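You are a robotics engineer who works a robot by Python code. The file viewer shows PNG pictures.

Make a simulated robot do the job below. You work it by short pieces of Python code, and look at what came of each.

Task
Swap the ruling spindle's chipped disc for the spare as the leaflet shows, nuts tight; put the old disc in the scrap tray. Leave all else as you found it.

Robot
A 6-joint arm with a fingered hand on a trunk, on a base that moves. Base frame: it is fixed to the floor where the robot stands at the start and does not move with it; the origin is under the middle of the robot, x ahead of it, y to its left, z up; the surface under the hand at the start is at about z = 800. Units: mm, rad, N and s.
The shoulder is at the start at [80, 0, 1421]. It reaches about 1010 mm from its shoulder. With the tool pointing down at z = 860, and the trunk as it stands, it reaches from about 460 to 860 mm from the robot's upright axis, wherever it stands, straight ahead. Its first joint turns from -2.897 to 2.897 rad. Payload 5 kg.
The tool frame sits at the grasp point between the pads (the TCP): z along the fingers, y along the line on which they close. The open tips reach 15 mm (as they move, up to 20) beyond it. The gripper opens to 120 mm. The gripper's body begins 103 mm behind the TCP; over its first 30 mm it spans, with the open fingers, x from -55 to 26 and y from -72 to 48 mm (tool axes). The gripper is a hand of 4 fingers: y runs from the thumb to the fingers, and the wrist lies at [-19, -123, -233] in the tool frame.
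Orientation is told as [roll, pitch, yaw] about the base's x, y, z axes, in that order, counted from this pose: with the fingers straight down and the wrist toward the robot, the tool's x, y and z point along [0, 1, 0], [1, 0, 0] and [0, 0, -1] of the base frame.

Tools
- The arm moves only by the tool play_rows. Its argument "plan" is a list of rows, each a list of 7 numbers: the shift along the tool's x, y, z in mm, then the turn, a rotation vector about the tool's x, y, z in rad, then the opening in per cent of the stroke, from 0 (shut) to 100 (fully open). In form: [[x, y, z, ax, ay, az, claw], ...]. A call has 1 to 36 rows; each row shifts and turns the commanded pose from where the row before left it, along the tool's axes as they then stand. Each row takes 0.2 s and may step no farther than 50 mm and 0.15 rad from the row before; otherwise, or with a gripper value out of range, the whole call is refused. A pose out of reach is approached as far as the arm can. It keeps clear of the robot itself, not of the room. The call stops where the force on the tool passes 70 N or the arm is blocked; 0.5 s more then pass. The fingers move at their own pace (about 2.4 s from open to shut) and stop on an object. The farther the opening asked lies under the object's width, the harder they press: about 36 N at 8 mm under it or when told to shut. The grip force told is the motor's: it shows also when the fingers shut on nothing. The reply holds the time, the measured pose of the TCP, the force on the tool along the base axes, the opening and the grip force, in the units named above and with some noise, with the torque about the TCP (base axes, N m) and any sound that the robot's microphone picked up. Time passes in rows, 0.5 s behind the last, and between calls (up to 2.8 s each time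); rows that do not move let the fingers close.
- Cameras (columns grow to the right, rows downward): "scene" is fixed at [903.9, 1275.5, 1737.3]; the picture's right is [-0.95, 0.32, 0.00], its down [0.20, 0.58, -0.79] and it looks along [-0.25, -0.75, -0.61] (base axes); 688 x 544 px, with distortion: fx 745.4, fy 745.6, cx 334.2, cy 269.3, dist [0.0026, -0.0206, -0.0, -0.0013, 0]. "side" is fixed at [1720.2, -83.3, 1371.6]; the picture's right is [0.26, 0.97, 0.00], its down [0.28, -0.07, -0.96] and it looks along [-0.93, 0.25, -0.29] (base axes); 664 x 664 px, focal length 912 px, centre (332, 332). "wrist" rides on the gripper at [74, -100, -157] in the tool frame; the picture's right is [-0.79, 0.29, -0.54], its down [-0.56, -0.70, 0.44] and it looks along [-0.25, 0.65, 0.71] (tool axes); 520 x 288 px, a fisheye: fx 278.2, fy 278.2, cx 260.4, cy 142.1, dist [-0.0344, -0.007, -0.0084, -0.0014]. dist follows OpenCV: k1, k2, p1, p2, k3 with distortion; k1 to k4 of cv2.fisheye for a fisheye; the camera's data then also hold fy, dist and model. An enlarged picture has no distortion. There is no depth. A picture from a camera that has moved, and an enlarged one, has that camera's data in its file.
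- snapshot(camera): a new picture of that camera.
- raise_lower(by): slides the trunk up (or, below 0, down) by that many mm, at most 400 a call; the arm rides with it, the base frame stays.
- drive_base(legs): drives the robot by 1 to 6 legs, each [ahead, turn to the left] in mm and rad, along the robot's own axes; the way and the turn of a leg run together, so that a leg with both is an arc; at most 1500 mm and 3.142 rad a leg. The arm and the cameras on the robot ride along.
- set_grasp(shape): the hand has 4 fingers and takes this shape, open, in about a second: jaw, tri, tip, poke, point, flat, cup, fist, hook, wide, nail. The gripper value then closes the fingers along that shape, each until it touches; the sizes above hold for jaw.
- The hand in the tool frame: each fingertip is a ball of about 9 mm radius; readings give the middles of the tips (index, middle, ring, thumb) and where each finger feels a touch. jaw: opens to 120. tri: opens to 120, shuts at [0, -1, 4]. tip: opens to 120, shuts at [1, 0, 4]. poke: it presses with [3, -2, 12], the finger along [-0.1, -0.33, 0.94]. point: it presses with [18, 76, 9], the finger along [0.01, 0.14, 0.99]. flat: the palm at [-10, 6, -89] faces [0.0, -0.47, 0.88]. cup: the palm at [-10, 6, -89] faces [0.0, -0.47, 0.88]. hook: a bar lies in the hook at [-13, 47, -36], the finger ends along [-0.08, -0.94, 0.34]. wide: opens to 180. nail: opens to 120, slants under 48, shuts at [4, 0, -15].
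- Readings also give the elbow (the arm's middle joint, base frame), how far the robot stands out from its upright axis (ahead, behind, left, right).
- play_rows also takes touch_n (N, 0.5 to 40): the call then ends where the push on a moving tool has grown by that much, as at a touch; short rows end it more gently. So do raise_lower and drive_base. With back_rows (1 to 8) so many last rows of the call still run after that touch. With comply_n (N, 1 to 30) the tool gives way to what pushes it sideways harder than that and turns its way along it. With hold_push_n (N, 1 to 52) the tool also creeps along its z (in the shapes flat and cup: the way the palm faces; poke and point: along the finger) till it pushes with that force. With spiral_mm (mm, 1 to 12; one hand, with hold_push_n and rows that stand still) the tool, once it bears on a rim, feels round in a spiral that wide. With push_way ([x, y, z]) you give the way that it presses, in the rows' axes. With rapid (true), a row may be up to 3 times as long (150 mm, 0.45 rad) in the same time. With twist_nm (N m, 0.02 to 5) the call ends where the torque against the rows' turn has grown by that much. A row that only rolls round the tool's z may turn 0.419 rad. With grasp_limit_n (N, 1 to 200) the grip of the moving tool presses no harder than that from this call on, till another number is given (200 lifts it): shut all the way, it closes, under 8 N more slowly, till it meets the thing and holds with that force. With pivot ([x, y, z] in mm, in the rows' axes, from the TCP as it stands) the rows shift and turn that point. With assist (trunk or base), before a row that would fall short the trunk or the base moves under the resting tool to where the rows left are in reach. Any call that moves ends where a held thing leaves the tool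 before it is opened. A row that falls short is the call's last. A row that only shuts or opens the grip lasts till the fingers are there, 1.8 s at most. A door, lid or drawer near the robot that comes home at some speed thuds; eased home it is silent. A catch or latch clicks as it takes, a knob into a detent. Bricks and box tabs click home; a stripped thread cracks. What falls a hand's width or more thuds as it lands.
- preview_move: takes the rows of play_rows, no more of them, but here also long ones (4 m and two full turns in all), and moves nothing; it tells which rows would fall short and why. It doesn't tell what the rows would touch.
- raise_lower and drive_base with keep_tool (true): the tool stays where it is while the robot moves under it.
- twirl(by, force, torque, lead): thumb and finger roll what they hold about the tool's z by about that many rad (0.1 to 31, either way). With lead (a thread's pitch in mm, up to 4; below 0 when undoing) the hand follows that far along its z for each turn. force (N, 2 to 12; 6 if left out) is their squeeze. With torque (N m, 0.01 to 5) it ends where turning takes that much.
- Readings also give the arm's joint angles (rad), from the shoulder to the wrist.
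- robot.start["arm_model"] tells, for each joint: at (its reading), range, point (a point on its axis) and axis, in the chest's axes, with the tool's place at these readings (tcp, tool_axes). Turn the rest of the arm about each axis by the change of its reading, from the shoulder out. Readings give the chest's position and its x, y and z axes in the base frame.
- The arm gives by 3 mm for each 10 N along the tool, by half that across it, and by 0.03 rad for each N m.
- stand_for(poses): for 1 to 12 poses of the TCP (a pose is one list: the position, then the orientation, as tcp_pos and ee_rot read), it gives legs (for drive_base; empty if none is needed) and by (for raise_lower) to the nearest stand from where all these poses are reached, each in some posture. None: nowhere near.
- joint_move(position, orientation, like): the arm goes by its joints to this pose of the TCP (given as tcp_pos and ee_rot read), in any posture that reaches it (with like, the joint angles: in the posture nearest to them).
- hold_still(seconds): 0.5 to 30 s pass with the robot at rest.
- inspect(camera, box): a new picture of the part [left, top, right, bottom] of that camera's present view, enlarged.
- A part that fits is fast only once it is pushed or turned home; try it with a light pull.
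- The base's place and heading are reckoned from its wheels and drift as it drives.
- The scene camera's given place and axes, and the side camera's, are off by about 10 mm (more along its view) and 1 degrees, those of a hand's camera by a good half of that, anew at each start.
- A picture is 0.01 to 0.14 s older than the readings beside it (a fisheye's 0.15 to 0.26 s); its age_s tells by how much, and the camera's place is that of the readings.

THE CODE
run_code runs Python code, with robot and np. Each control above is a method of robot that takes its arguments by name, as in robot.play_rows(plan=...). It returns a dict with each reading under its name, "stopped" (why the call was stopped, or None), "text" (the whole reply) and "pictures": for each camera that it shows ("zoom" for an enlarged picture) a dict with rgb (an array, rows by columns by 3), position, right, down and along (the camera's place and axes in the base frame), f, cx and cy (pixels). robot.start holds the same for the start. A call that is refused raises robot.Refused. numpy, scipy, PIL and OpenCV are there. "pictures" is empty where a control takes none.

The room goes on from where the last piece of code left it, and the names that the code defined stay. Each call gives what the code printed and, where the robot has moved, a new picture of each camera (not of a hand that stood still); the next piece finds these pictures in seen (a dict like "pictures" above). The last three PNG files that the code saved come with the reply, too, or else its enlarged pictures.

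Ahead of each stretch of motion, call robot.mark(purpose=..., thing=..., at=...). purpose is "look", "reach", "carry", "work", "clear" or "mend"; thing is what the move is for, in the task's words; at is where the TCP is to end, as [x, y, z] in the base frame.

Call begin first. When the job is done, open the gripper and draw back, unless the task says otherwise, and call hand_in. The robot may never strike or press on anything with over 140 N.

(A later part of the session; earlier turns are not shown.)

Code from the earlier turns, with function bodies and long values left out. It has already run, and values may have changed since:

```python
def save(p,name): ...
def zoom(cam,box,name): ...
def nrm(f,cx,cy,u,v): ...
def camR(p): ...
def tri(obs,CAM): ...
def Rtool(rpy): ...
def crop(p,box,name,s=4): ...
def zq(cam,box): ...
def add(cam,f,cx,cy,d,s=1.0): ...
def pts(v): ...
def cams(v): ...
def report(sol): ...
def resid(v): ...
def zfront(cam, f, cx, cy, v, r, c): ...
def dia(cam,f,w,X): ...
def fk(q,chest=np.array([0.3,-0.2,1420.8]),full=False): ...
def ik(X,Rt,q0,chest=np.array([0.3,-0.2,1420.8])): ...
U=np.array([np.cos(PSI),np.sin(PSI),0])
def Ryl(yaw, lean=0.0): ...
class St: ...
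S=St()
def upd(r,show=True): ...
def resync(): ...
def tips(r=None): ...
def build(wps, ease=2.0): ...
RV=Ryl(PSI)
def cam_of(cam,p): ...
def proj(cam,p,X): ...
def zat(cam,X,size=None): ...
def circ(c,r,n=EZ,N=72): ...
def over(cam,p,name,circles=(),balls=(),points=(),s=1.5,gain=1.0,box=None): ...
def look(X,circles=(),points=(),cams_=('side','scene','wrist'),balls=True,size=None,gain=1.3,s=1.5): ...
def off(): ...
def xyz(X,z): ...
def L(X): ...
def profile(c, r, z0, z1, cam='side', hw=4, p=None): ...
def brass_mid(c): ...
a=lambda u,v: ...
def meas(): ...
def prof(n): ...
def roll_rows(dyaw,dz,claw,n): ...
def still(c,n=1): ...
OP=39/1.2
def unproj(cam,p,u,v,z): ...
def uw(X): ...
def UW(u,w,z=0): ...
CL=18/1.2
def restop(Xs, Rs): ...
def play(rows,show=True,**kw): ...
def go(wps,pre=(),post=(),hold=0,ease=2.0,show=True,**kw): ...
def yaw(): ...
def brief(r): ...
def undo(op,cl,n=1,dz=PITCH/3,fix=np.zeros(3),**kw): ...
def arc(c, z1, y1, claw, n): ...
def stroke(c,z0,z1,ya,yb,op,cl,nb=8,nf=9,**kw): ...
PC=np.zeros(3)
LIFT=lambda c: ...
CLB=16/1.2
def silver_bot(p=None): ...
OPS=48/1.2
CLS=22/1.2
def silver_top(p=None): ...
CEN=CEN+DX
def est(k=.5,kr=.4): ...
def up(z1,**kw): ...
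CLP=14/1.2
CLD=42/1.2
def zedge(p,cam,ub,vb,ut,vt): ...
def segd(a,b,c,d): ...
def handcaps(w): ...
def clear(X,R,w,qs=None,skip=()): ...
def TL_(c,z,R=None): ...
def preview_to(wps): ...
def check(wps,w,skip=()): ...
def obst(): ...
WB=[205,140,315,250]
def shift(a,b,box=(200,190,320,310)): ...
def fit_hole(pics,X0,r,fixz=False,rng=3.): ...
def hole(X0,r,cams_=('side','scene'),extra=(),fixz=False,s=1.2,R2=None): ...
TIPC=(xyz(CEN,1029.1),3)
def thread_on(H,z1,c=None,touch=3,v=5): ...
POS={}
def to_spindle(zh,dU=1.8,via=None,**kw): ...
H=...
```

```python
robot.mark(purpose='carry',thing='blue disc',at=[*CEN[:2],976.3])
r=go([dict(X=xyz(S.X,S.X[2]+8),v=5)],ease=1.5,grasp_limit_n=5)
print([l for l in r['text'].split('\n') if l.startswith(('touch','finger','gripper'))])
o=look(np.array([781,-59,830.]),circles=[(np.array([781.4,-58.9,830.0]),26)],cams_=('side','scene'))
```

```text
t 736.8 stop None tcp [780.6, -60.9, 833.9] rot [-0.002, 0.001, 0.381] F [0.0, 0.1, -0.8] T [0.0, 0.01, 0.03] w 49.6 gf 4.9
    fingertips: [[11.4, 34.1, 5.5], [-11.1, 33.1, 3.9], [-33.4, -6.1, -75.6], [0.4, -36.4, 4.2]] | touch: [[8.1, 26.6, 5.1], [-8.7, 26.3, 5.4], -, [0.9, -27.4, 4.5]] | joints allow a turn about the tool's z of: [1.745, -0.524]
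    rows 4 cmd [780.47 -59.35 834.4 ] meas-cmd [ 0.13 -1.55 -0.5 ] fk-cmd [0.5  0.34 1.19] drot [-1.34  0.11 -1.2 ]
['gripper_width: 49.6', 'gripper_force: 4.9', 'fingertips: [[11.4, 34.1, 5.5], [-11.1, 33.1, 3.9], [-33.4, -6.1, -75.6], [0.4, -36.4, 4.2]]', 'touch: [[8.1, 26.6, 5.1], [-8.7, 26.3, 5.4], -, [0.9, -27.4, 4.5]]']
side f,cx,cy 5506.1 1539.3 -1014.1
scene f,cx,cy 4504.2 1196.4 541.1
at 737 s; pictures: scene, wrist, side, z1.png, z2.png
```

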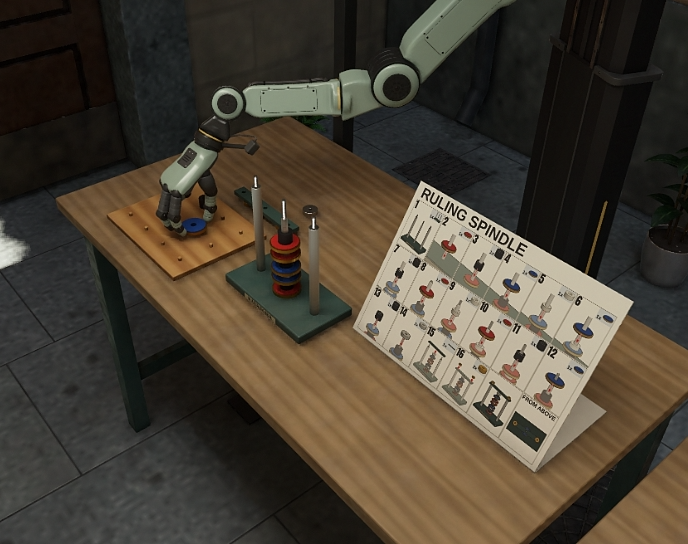

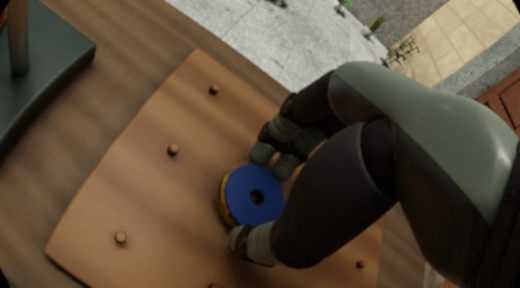

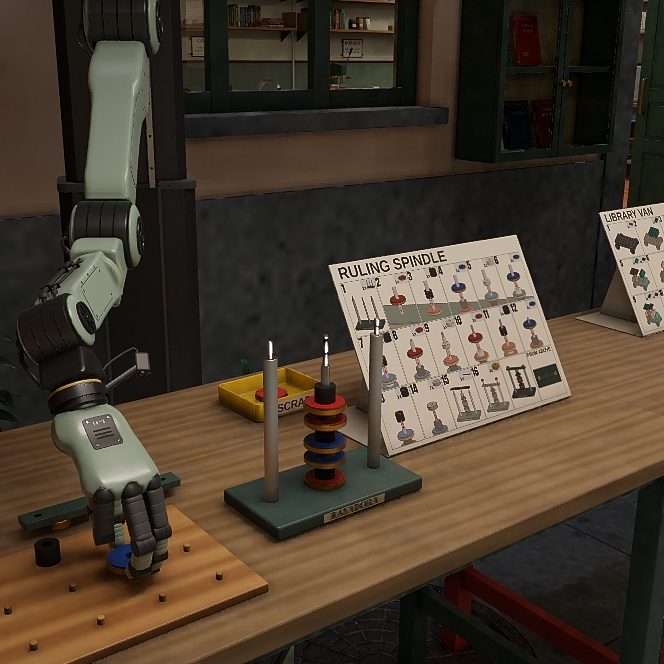

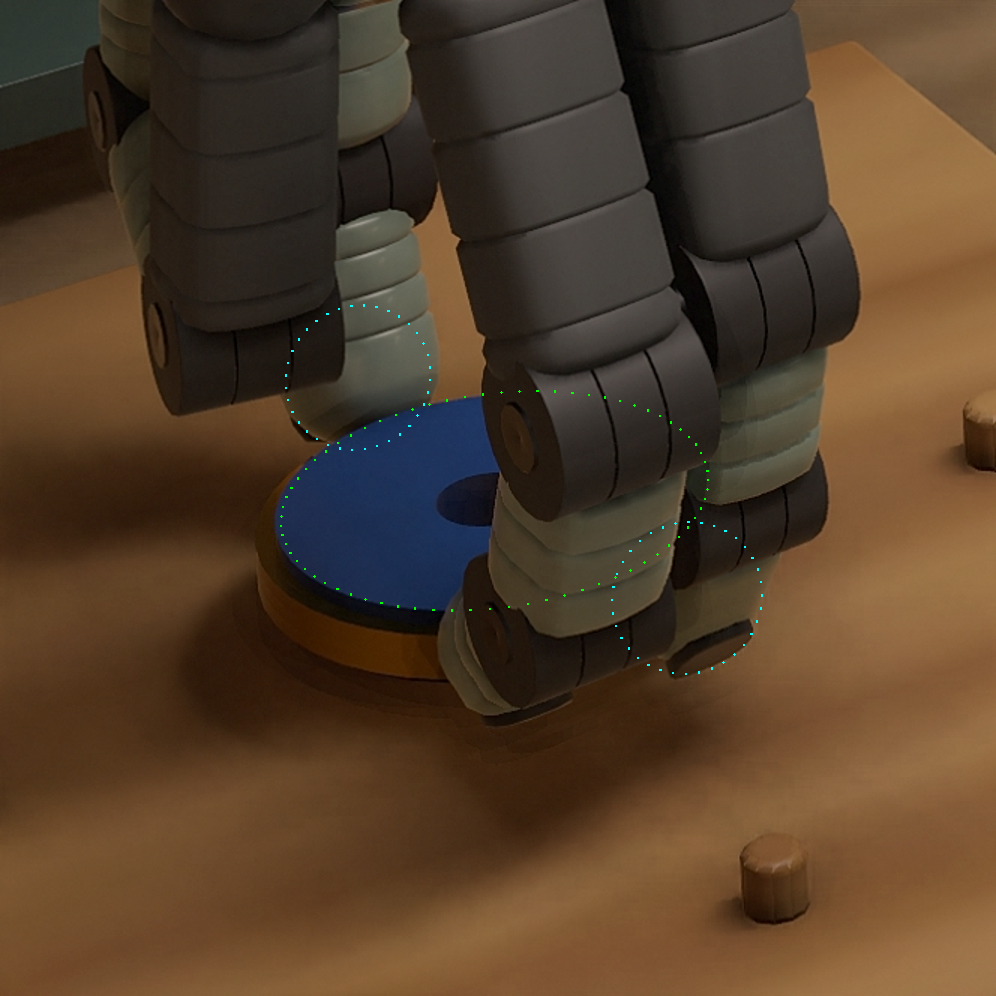

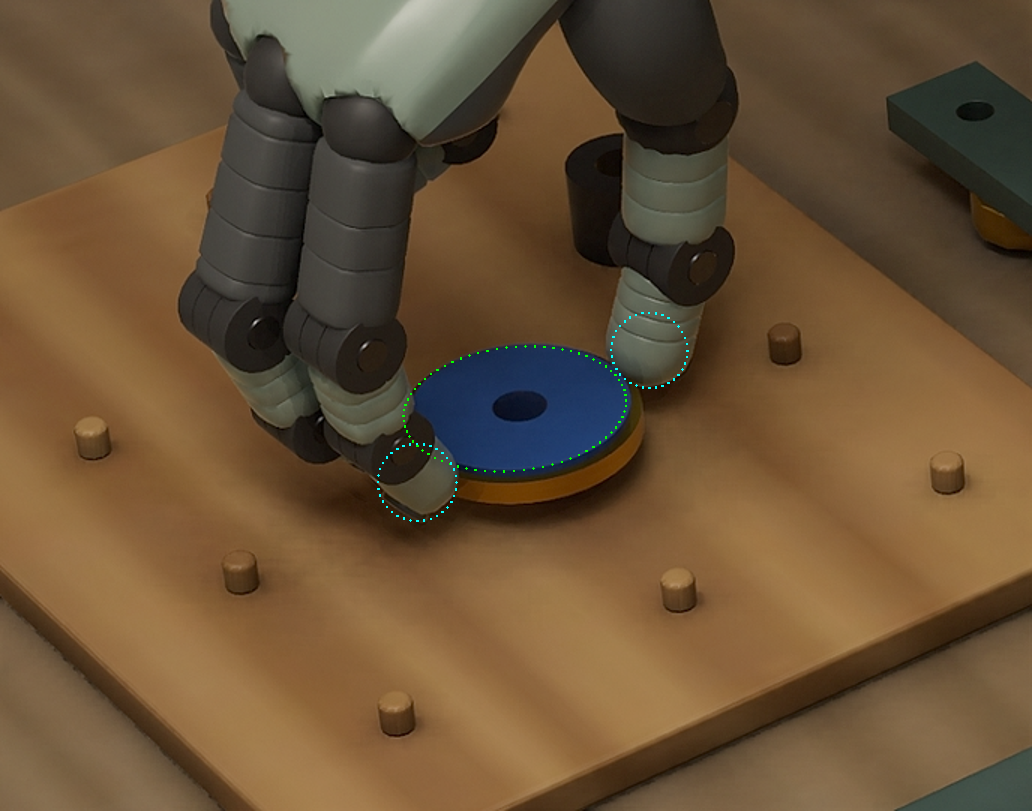

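```python
tg=CEN-1.8*U
wps=[dict(X=xyz(S.X,S.X[2]+6),b=0,v=8),dict(X=xyz(S.X,920),b=50),dict(X=UW(uw(S.X)[0]*.7+675*.3,-265,1080),b=70),dict(X=xyz(tg,1074),b=20),dict(X=xyz(tg,1049),v=12,R=RV)]
r=go(wps,grasp_limit_n=5); print(est())
H=hole(xyz(CEN,S.X[2]-5.5),6.4,extra=[TIPC],R2=26)
```

```text
t 741.2 stop None tcp [644.3, 200.0, 1049.4] rot [0.004, -0.003, 0.382] F [0.4, -1.1, -0.4] T [0.0, 0.01, 0.0] w 49.9 gf 5.1
    fingertips: [[10.8, 32.8, 4.6], [-11.1, 33.1, 3.9], [-33.4, -6.1, -75.6], [-1.2, -36.5, 2.9]] | touch: [[9.7, 26.3, 5.4], [-9.6, 25.6, 4.9], -, [0.1, -27.4, 6.3]] | joints allow a turn about the tool's z of: [1.222, -1.222]
    rows 20 cmd [ 642.54  201.8  1049.  ] meas-cmd [ 1.76 -1.8   0.4 ] fk-cmd [-1.28 -0.55 -0.78] drot [ 4.83 -1.29 -0.99]
[ 0.24 -1.17 -0.19]
hole [ 642.62  201.   1043.46] from guess [-1.58 -1.47  0.06]
at 741 s; pictures: scene, wrist, side, z1.png, z2.png
```

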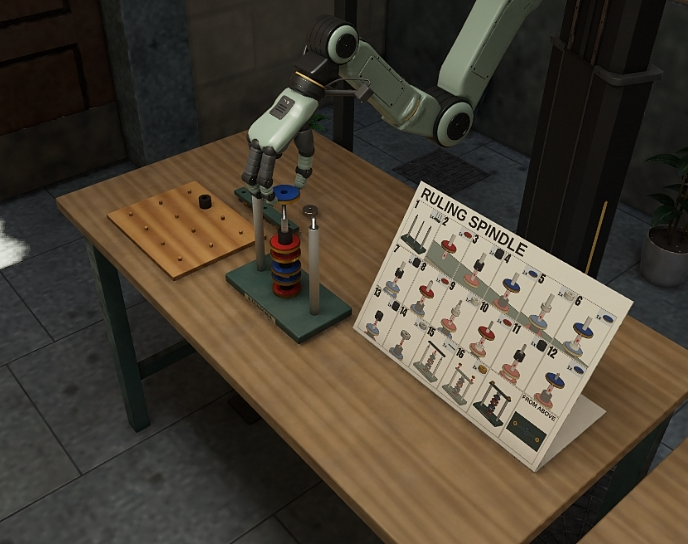

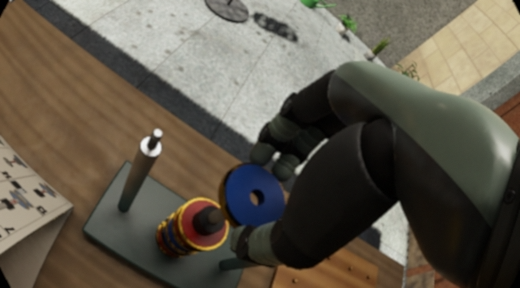

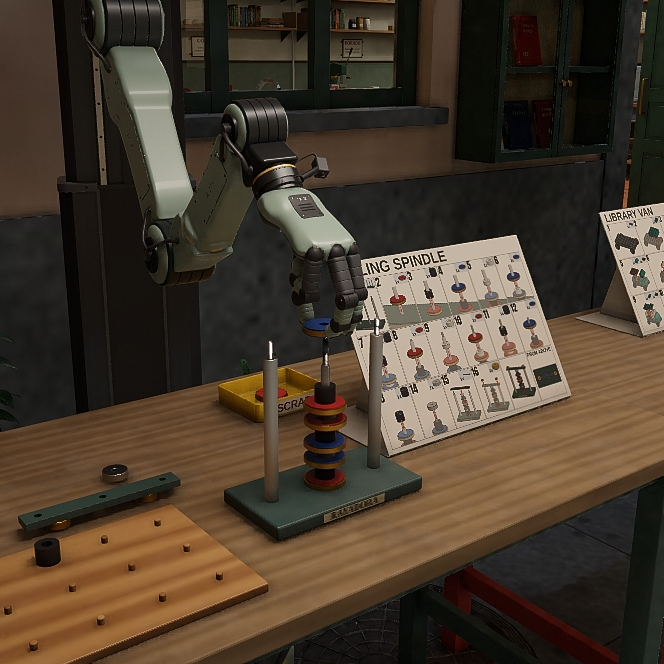

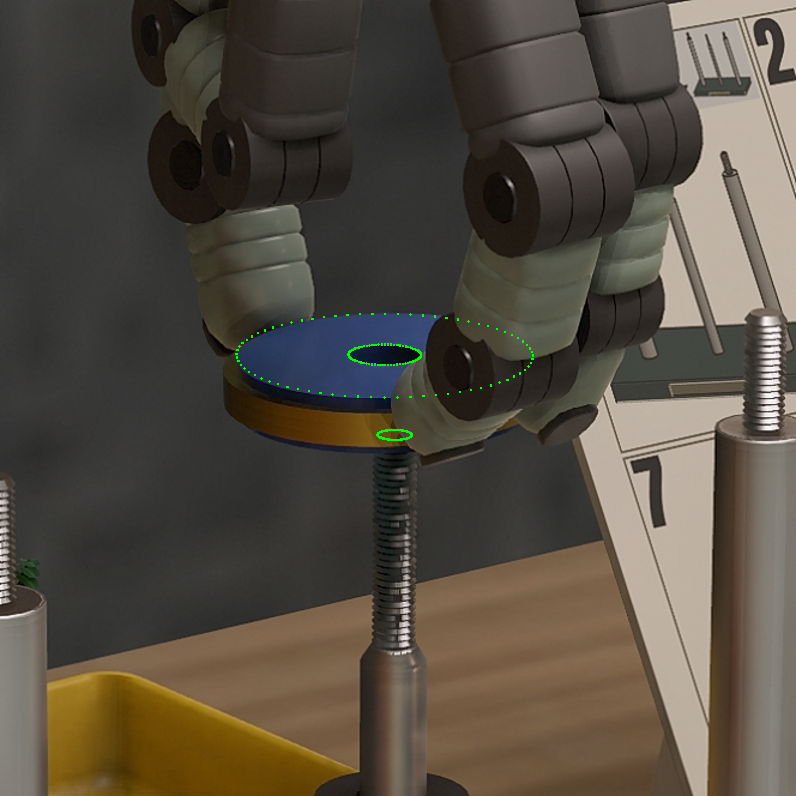

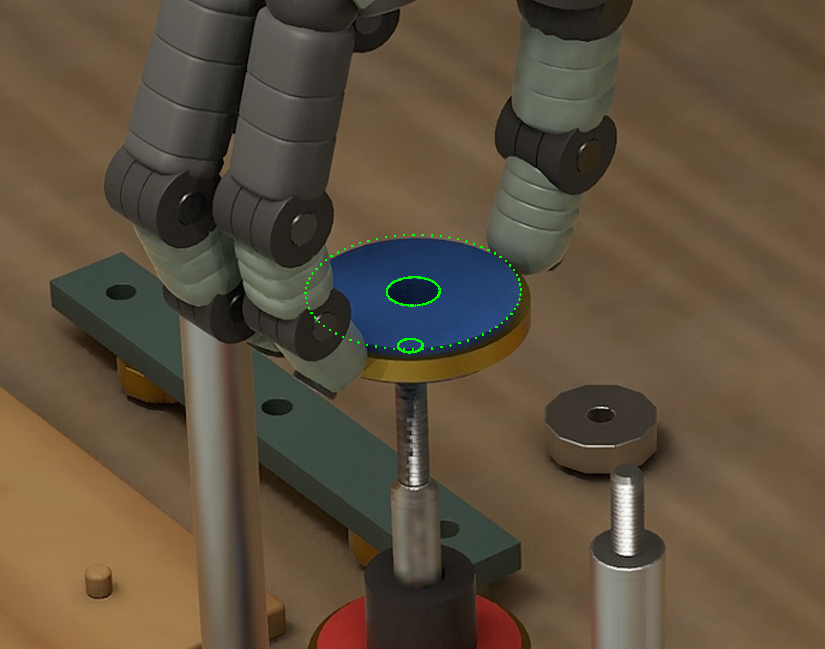

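```python
r=thread_on(H,976.8)
o=look(xyz(CEN,972),circles=[(xyz(CEN,971.3),26)],cams_=('side','scene'),s=1.2)
```

```text
t 744.9 stop None tcp [643.7, 201.7, 976.8] rot [0.004, -0.003, 0.382] F [0.7, -1.1, -0.6] T [-0.02, 0.0, 0.01] w 50.2 gf 5.3
    fingertips: [[12.7, 33.4, 4.2], [-11.1, 33.1, 3.9], [-33.4, -6.1, -75.6], [0.1, -36.1, 2.6]] | touch: [[10.6, 25.9, 6.0], [-9.2, 26.0, 4.3], -, [1.0, -27.5, 5.3]] | joints allow a turn about the tool's z of: [1.571, -1.745]
    rows 17 cmd [644.24 202.68 976.8 ] meas-cmd [-0.54 -0.98  0.  ] fk-cmd [-0.9   0.45  0.37] drot [ 2.9  -0.77 -0.6 ]
side f,cx,cy 5506.1 374.3 60.4
scene f,cx,cy 4500.9 640.8 535.2
at 745 s; pictures: scene, wrist, side, z1.png, z2.png
```

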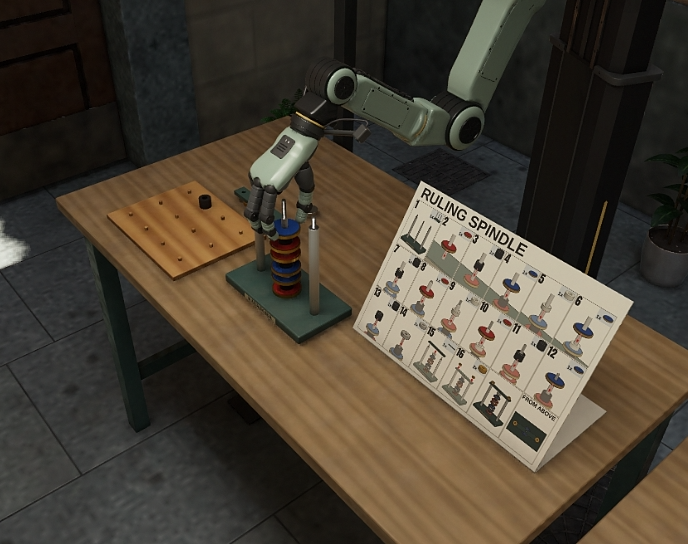

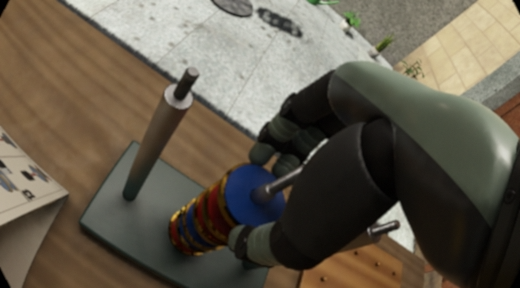

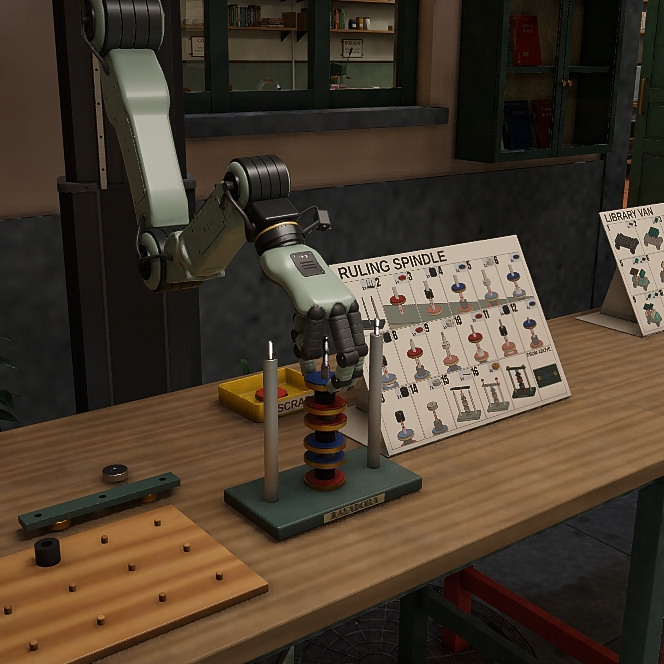

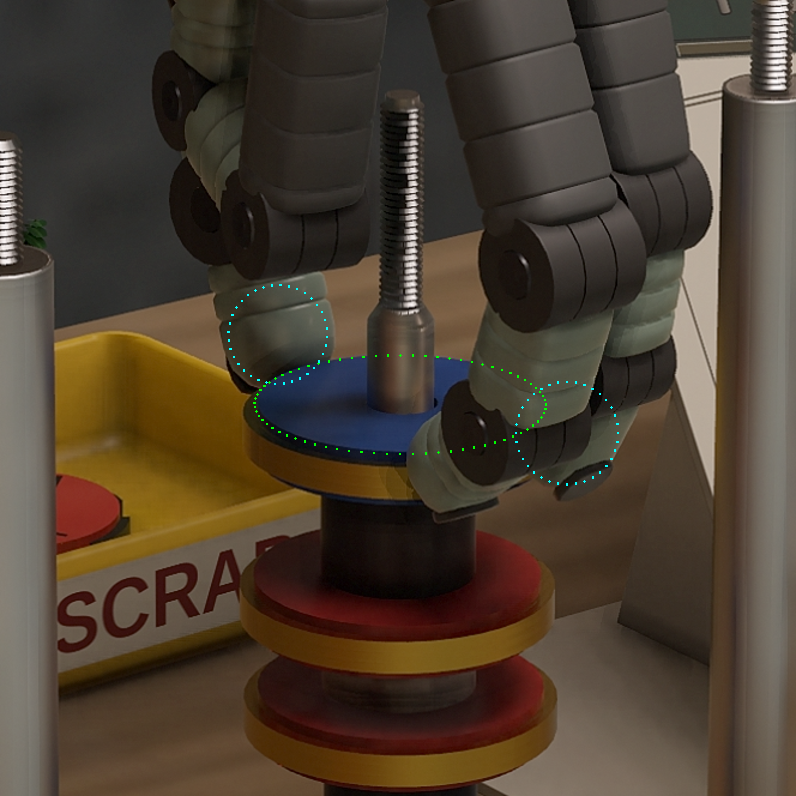

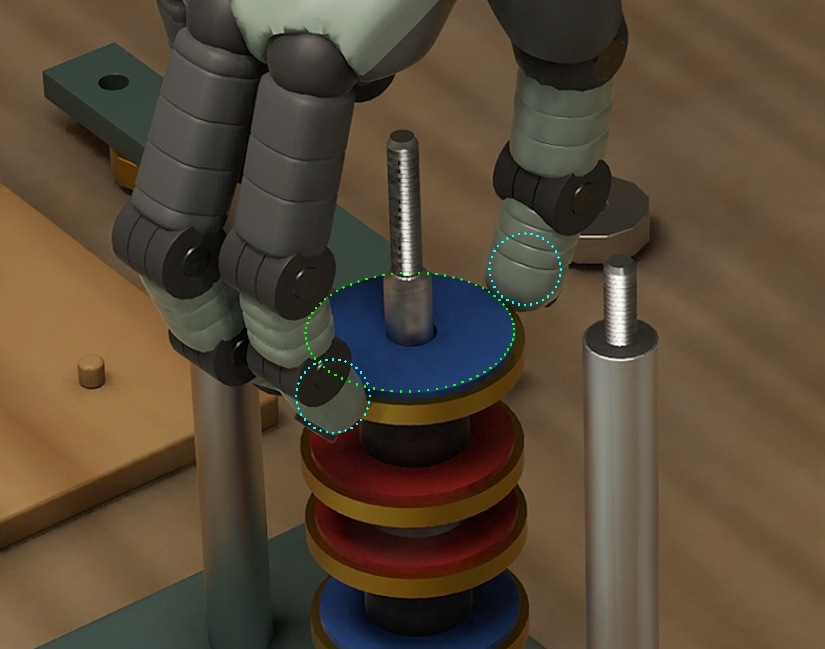

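```python
tg=xyz(POS['sp13']-1.0*U,831)
robot.mark(purpose='clear',thing='blue disc',at=[*S.X[:2],1050])
r=go([dict(X=xyz(S.X,1040),v=22)],pre=still(66/1.2,1),ease=1.5)
robot.mark(purpose='reach',thing='black spacer',at=list(tg))
r=go([dict(X=xyz(S.X,1076),b=20),dict(X=UW(uw(tg)[0]*.7+675*.3,-265,1080),b=70,R=RV),dict(X=xyz(tg,920),b=50,w=39),dict(X=xyz(tg,856),v=20)])
print(est())
H=hole(POS['sp13'],6.4,R2=14)
```

```text
t 747.6 stop None tcp [642.9, 202.4, 1039.8] rot [0.004, -0.003, 0.382] F [-0.7, 0.5, 0.0] T [-0.01, -0.01, 0.01] w 65.4 gf 0.1
    fingertips: [[11.1, 42.6, 5.3], [-10.9, 42.4, 4.0], [-33.0, -7.4, -66.6], [0.0, -43.0, 3.0]] | joints allow a turn about the tool's z of: [1.222, -1.396]
    rows 6 cmd [ 644.24  202.68 1040.  ] meas-cmd [-1.34 -0.28 -0.2 ] fk-cmd [-1.51 -0.32  0.49] drot [ 2.9  -0.77 -0.6 ]
t 751.8 stop None tcp [739.8, -153.6, 855.9] rot [-0.004, -0.004, 0.385] F [0.2, 0.2, -0.3] T [0.0, -0.01, 0.04] w 39.0 gf 0.1
    fingertips: [[11.0, 28.5, 5.3], [-11.0, 28.0, 3.5], [-33.2, -7.9, -64.8], [0.7, -30.2, 4.6]] | joints allow a turn about the tool's z of: [2.094, -0.698]
    rows 19 cmd [ 738.36 -151.71  856.  ] meas-cmd [ 1.44 -1.89 -0.1 ] fk-cmd [-0.18 -0.76  0.53] drot [-2.21 -5.21  1.99]
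[ 0.63 -1.33  0.22]
hole [ 738.71 -154.64  832.3 ] from guess [-0.58 -3.31 -1.81]
at 752 s; pictures: scene, wrist, side, z1.png, z2.png
```

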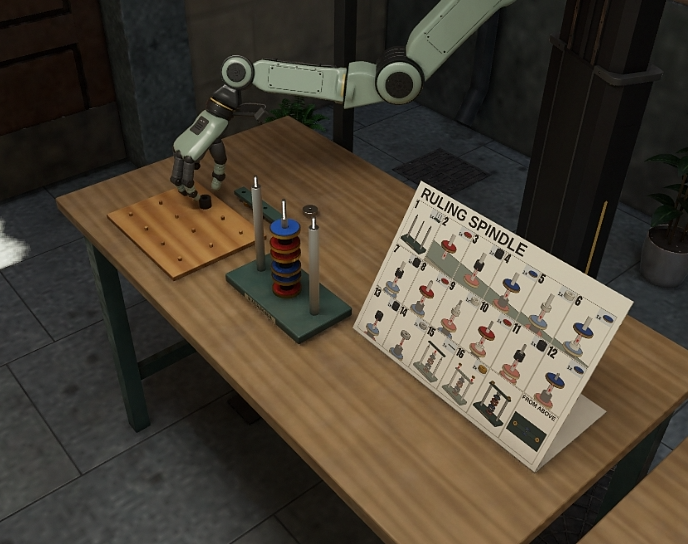

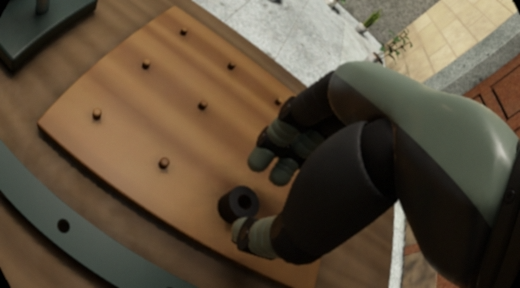

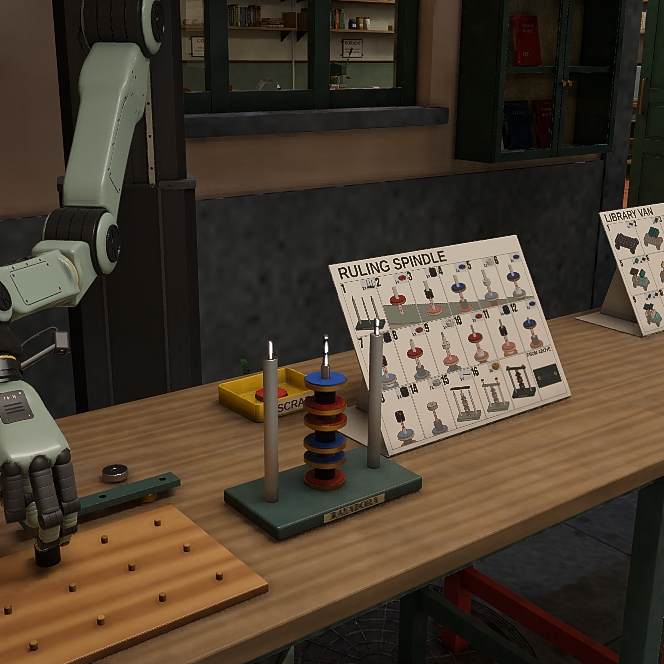

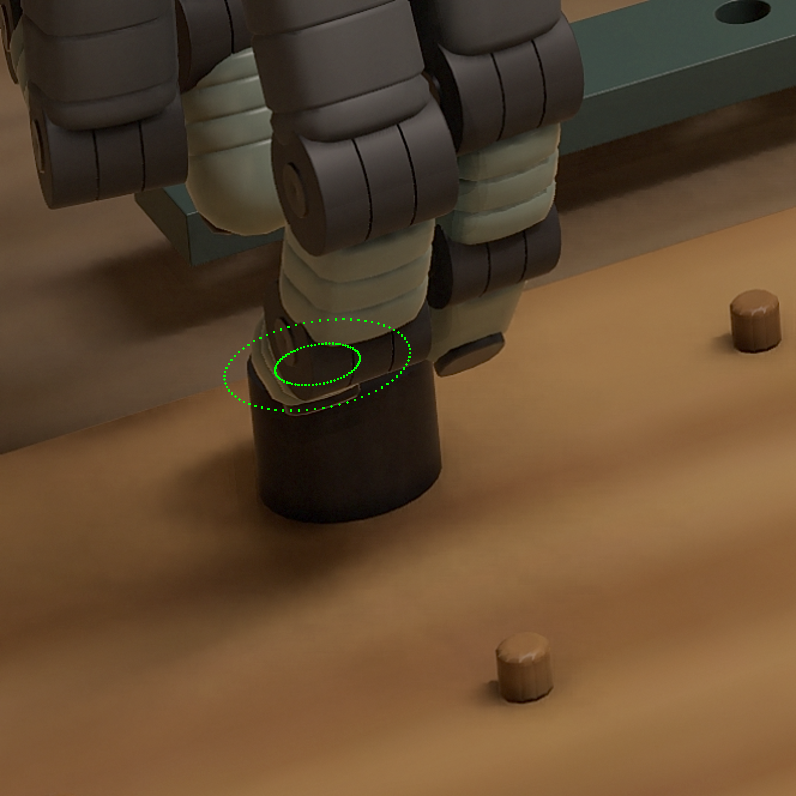

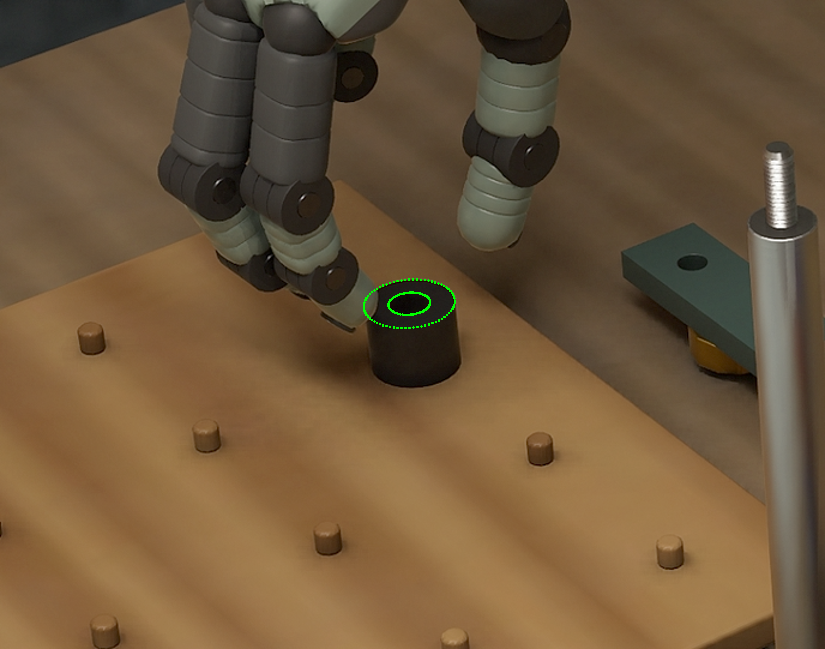

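```python
r=go([dict(X=tg,v=9)],post=still(CLP,1),ease=1.5,grasp_limit_n=8)
o=look(POS['sp13'],circles=[(POS['sp13'],14)],cams_=('scene','wrist'),s=1.2)
```

```text
t 754.1 stop None tcp [738.7, -151.0, 831.3] rot [-0.005, -0.004, 0.383] F [0.7, 0.2, -0.9] T [0.0, 0.0, -0.01] w 22.0 gf 5.7
    fingertips: [[11.9, 20.8, 5.5], [-10.7, 20.3, 3.3], [-33.6, -7.2, -70.6], [-0.1, -18.7, 2.8]] | touch: [[6.9, 14.2, 4.6], [-6.8, 13.4, 4.1], -, [0.0, -11.5, 3.2]] | joints allow a turn about the tool's z of: [2.094, -0.524]
    rows 6 cmd [ 738.36 -151.71  831.  ] meas-cmd [0.34 0.71 0.3 ] fk-cmd [-0.53  0.61 -0.41] drot [-2.26 -3.5  -0.81]
scene f,cx,cy 4504.2 1123.6 704.4
wrist f,cx,cy 1012.6 253.3 42.4
at 754 s; pictures: scene, wrist, side, z1.png, z2.png
```

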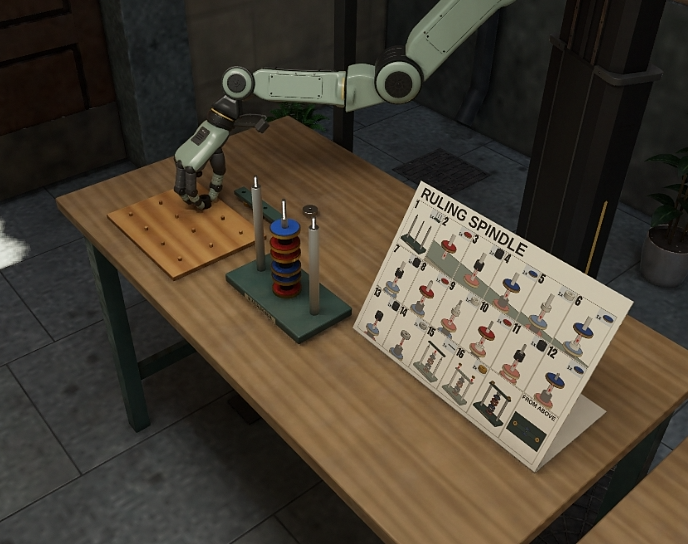

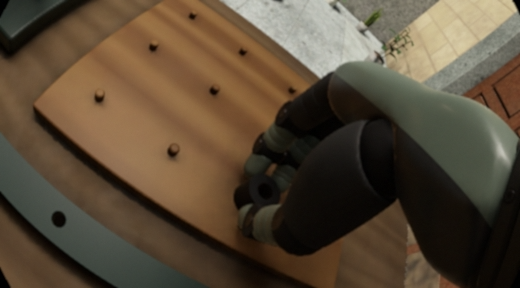

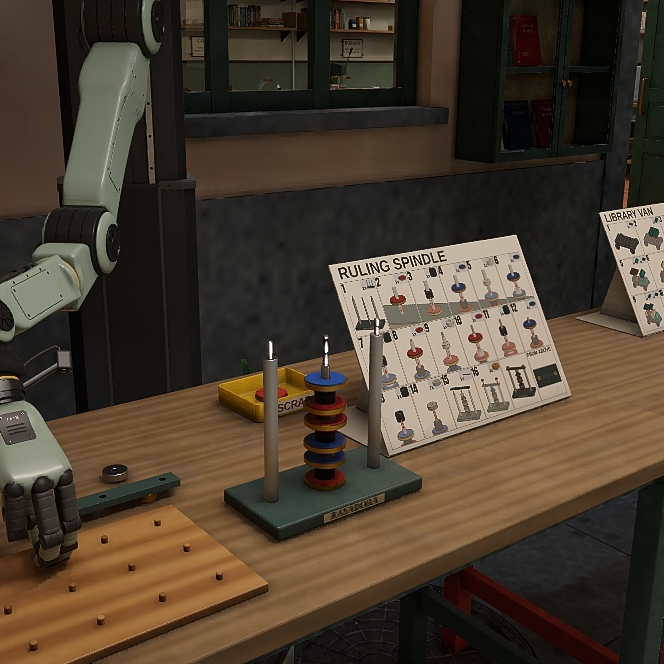

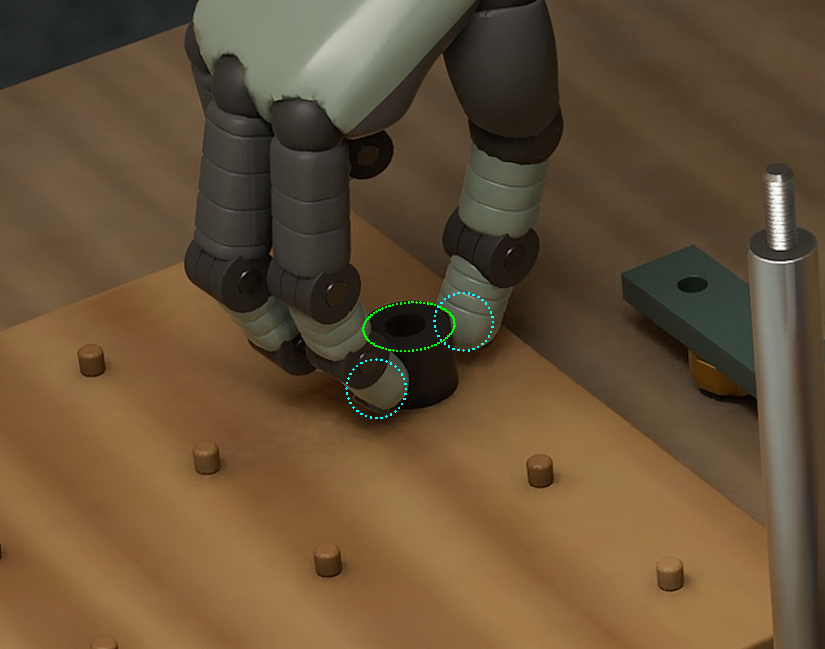

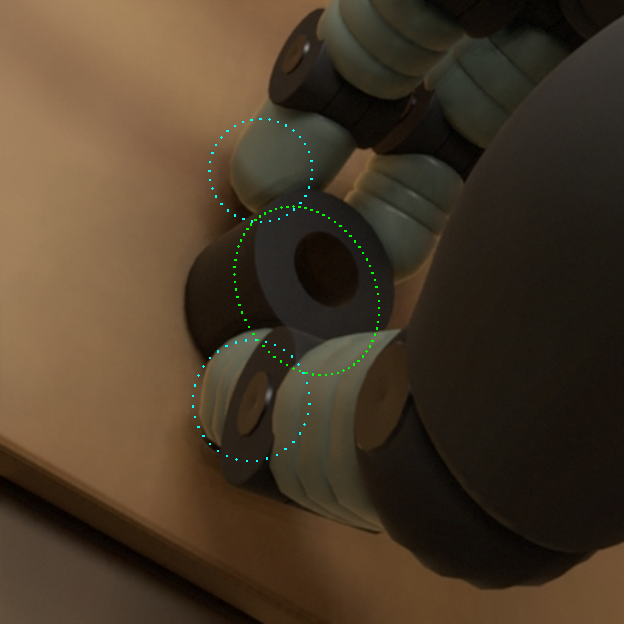

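```python
robot.mark(purpose='carry',thing='black spacer',at=[*CEN[:2],990.3])
r=to_spindle(1053,dU=1.5,grasp_limit_n=8)
H=hole(xyz(CEN,S.X[2]+3),6.4,extra=[TIPC],R2=14)
```

```text
t 758.9 stop None tcp [641.7, 201.6, 1052.9] rot [0.004, -0.002, 0.381] F [0.9, -0.3, -0.8] T [0.05, 0.0, -0.01] w 21.7 gf 5.8
    fingertips: [[11.3, 19.0, 4.8], [-11.0, 19.0, 4.5], [-31.8, -5.4, -77.2], [1.5, -18.8, 3.0]] | touch: [[7.4, 13.0, 5.2], [-7.0, 12.7, 4.0], -, [0.8, -11.5, 2.5]] | joints allow a turn about the tool's z of: [1.222, -1.222]
    rows 22 cmd [ 642.81  201.91 1053.  ] meas-cmd [-1.11 -0.31 -0.1 ] fk-cmd [-1.33  0.13 -0.21] drot [ 4.46 -0.36 -2.  ]
hole [ 644.28  202.69 1055.98] from guess [0.07 0.22 0.05]
at 759 s; pictures: scene, wrist, side, z1.png, z2.png
```

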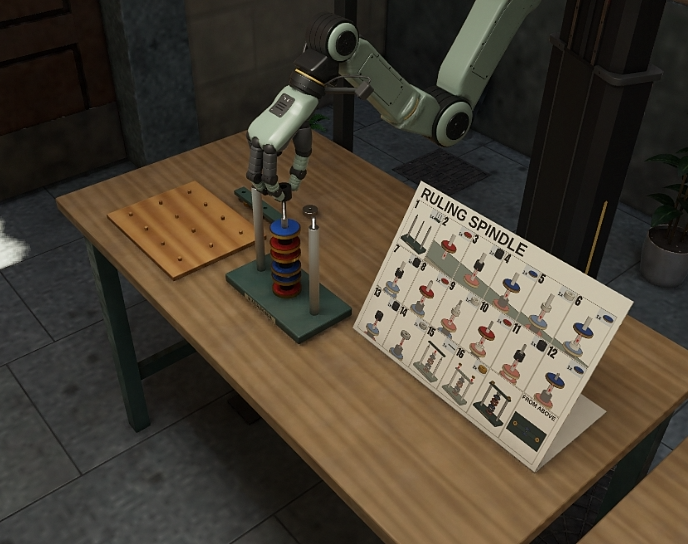

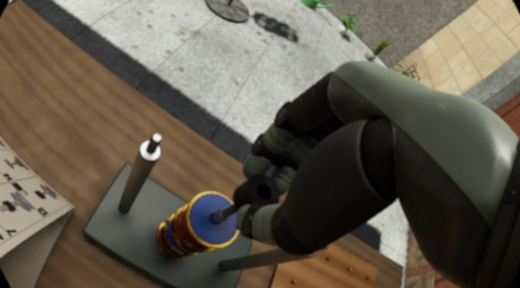

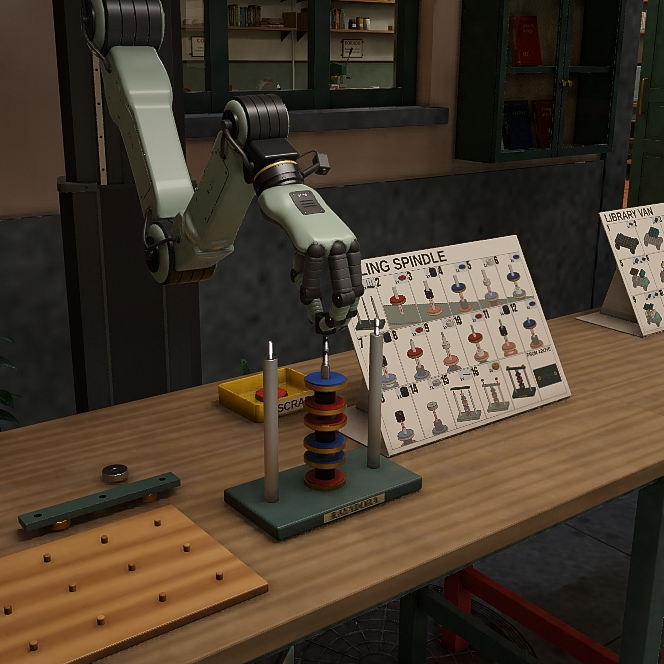

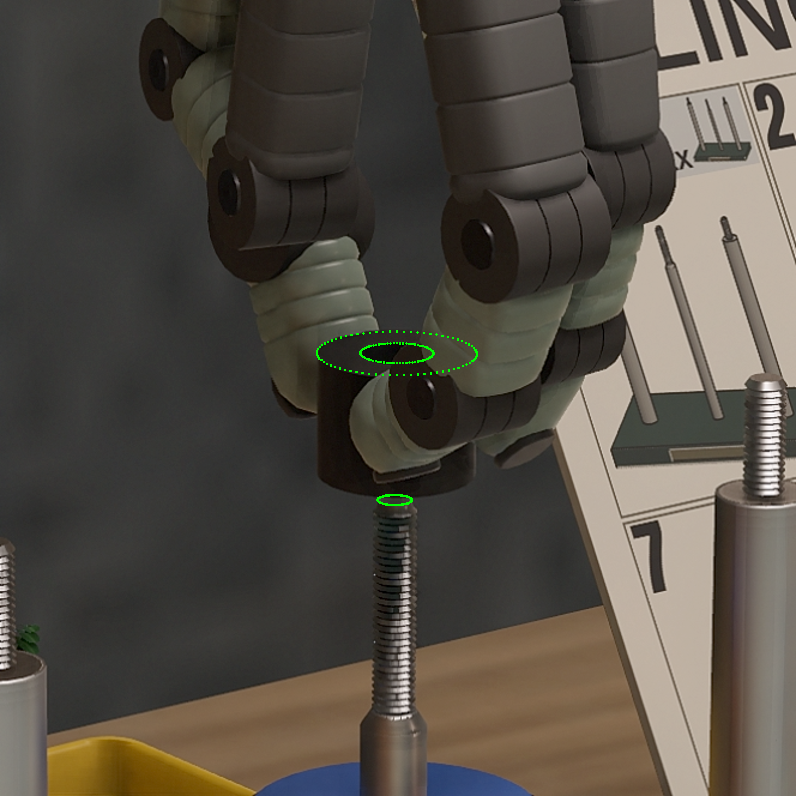

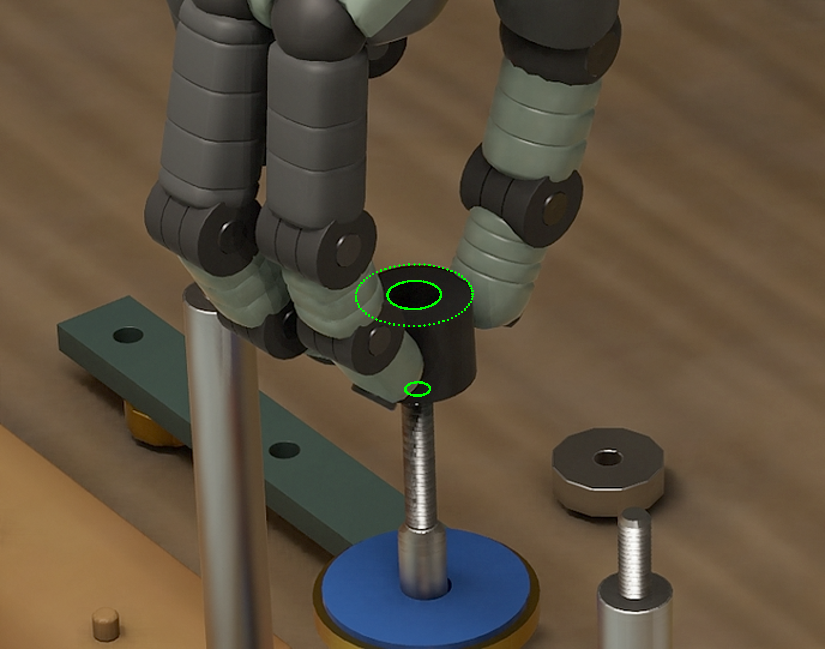

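```python
r=thread_on(H,990.3,touch=4)
print(PC, OP,CL,OPS,CLS,CLB)
HS=hole(np.array([517.0,-67.0,815.5]),4.5,R2=18)
p=zat('side',xyz(CEN,985)); over('side',p,'z3.png',[(xyz(CEN,992.5),14)],gain=1.5,s=1.2)
```

```text
t 762.2 stop None tcp [641.4, 202.6, 991.1] rot [0.004, -0.003, 0.381] F [0.4, -0.6, 0.0] T [-0.01, -0.03, -0.01] w 21.8 gf 5.7
    fingertips: [[11.3, 19.0, 4.8], [-11.0, 19.0, 4.5], [-31.8, -5.4, -77.2], [1.5, -18.8, 3.0]] | touch: [[6.5, 12.8, 5.1], [-7.5, 13.2, 3.9], -, [1.3, -10.4, 3.6]] | joints allow a turn about the tool's z of: [1.396, -1.571]
    rows 15 cmd [642.13 201.64 990.3 ] meas-cmd [-0.73  0.96  0.8 ] fk-cmd [-0.48  1.21  0.06] drot [ 3.05 -1.15 -1.2 ]
[0. 0. 0.] 32.5 15.0 40.0 18.333333333333336 13.333333333333334
hole [517.99 -67.36 814.92] from guess [ 0.99 -0.36 -0.58]
at 762 s; pictures: scene, wrist, side, z1.png, z2.png, z3.png
```

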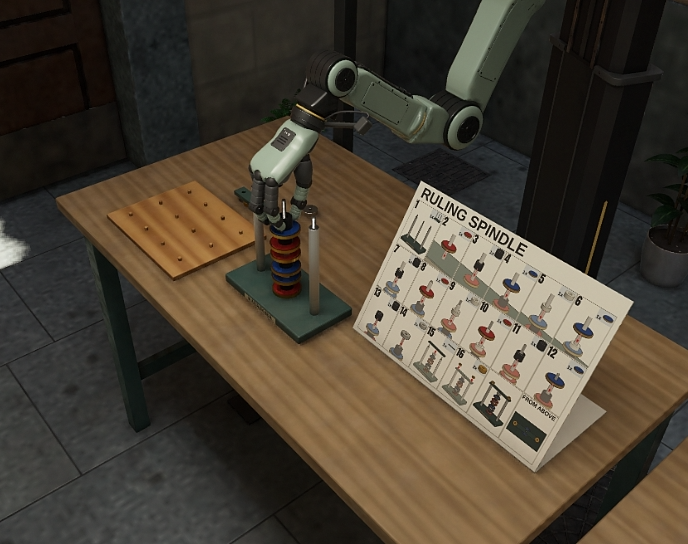

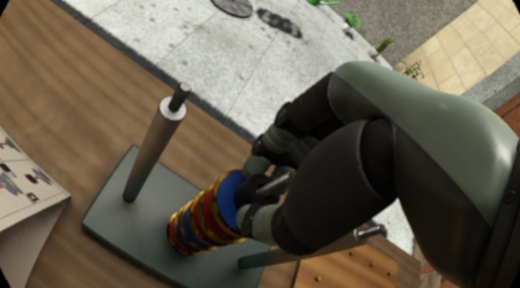

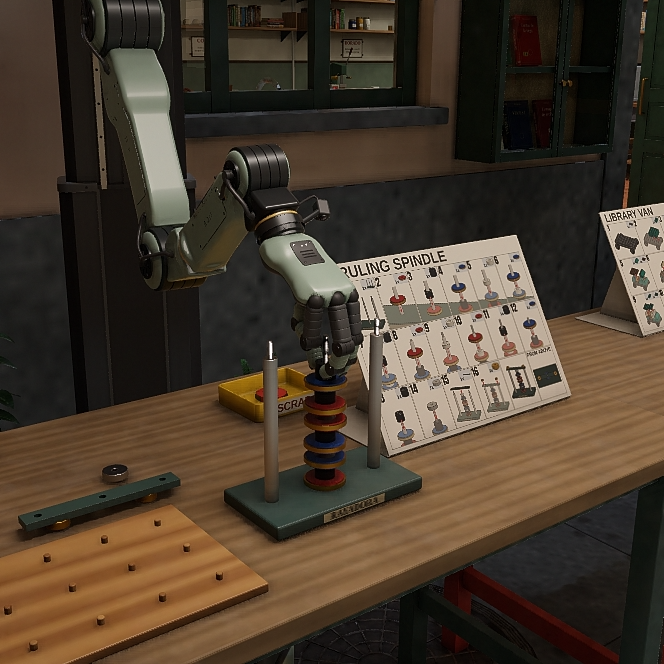

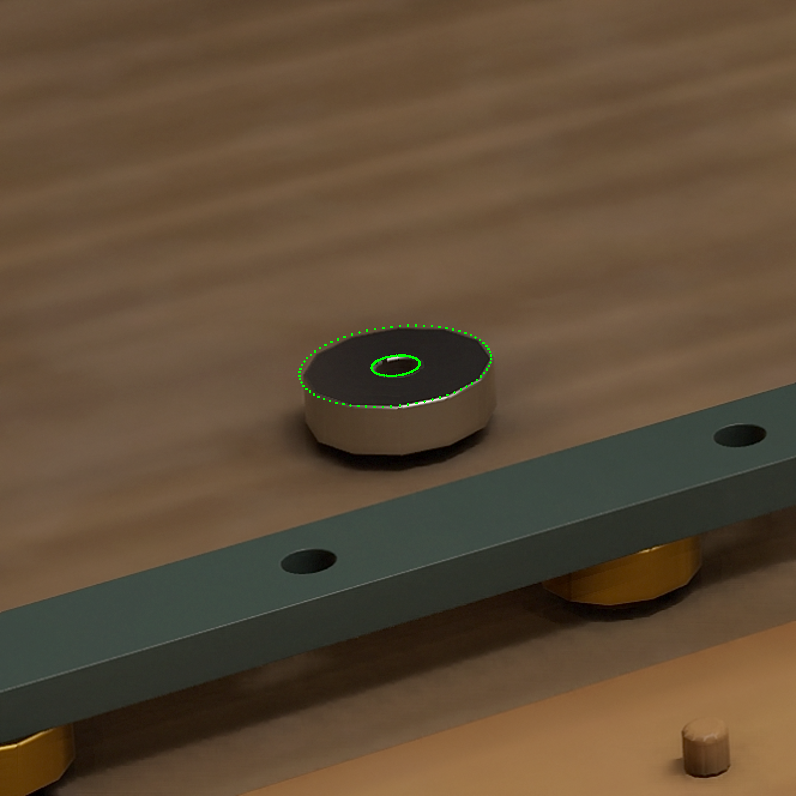

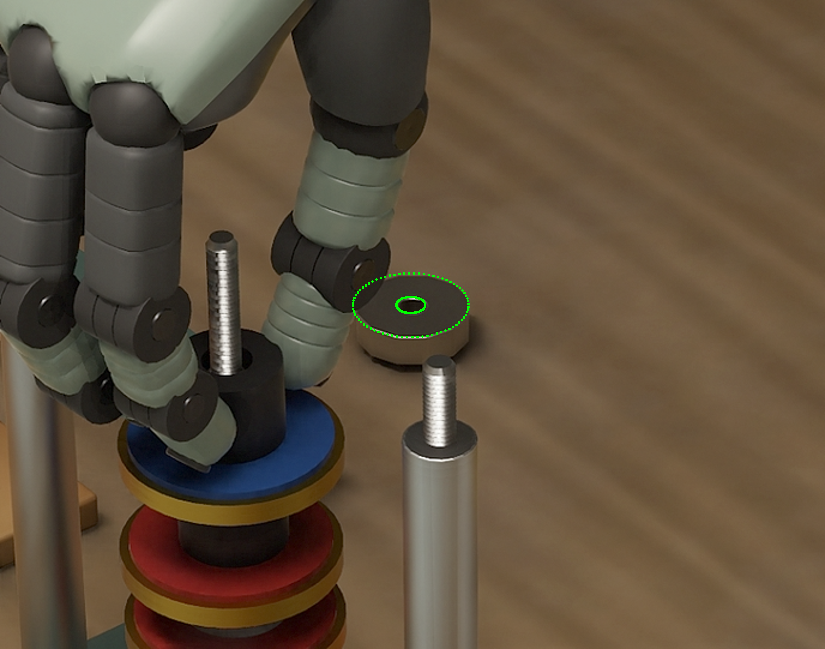

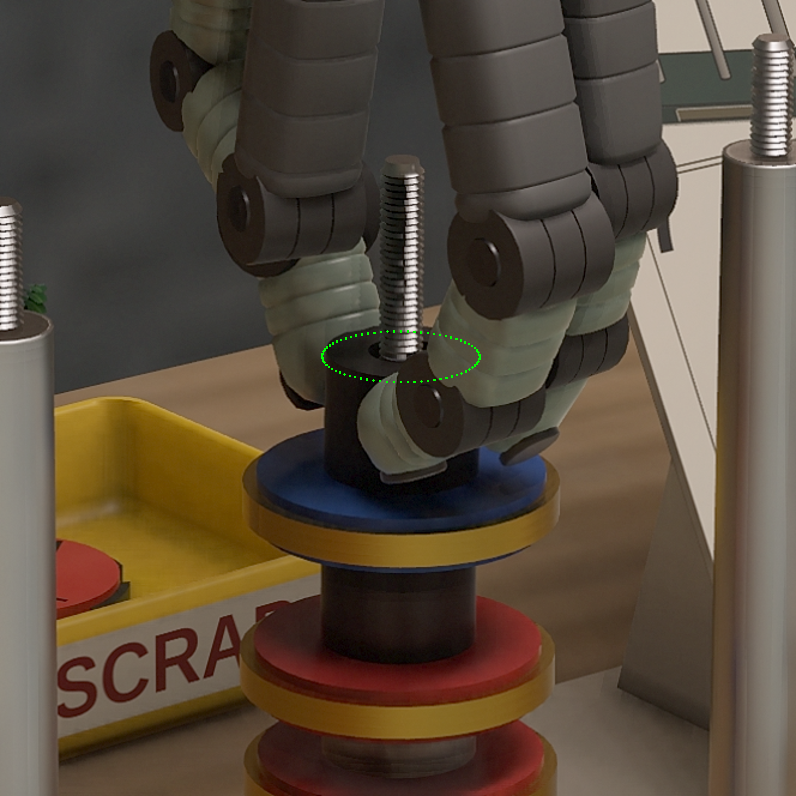

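```python
tg=xyz(HS-1.0*U,816.3)
robot.mark(purpose='clear',thing='black spacer',at=[*S.X[:2],1040])
r=go([dict(X=xyz(S.X,1040),v=20)],pre=still(40/1.2,1),ease=1.5)
wps=[dict(X=xyz(S.X,1078),b=20),dict(X=UW(530,-185,1074),b=70,R=RV),dict(X=xyz(tg,920),b=50,w=48),dict(X=xyz(tg,842),v=20)]
print(preview_to(wps+[dict(X=tg)]))
print(uw(tg))
```

```text
t 764.6 stop None tcp [641.9, 202.9, 1038.6] rot [0.004, -0.003, 0.381] F [-0.4, 0.3, -0.4] T [0.01, 0.06, -0.02] w 39.1 gf 0.0
    fingertips: [[11.6, 28.7, 5.2], [-10.1, 29.3, 5.1], [-32.2, -7.9, -64.4], [0.0, -30.3, 2.0]] | joints allow a turn about the tool's z of: [1.222, -1.396]
    rows 5 cmd [ 642.13  201.64 1040.  ] meas-cmd [-0.23  1.26 -1.4 ] fk-cmd [-0.77  1.1  -0.57] drot [ 3.05 -1.15 -1.2 ]
every row is in reach
fingertips at the last pose, as now bent (base frame): [[540.0, -46.0, 812.0], [549.0, -68.0, 812.0], [522.0, -102.0, 882.0], [490.0, -79.0, 814.0]]
[ 454.29 -256.06]
at 765 s; pictures: scene, wrist, side
```

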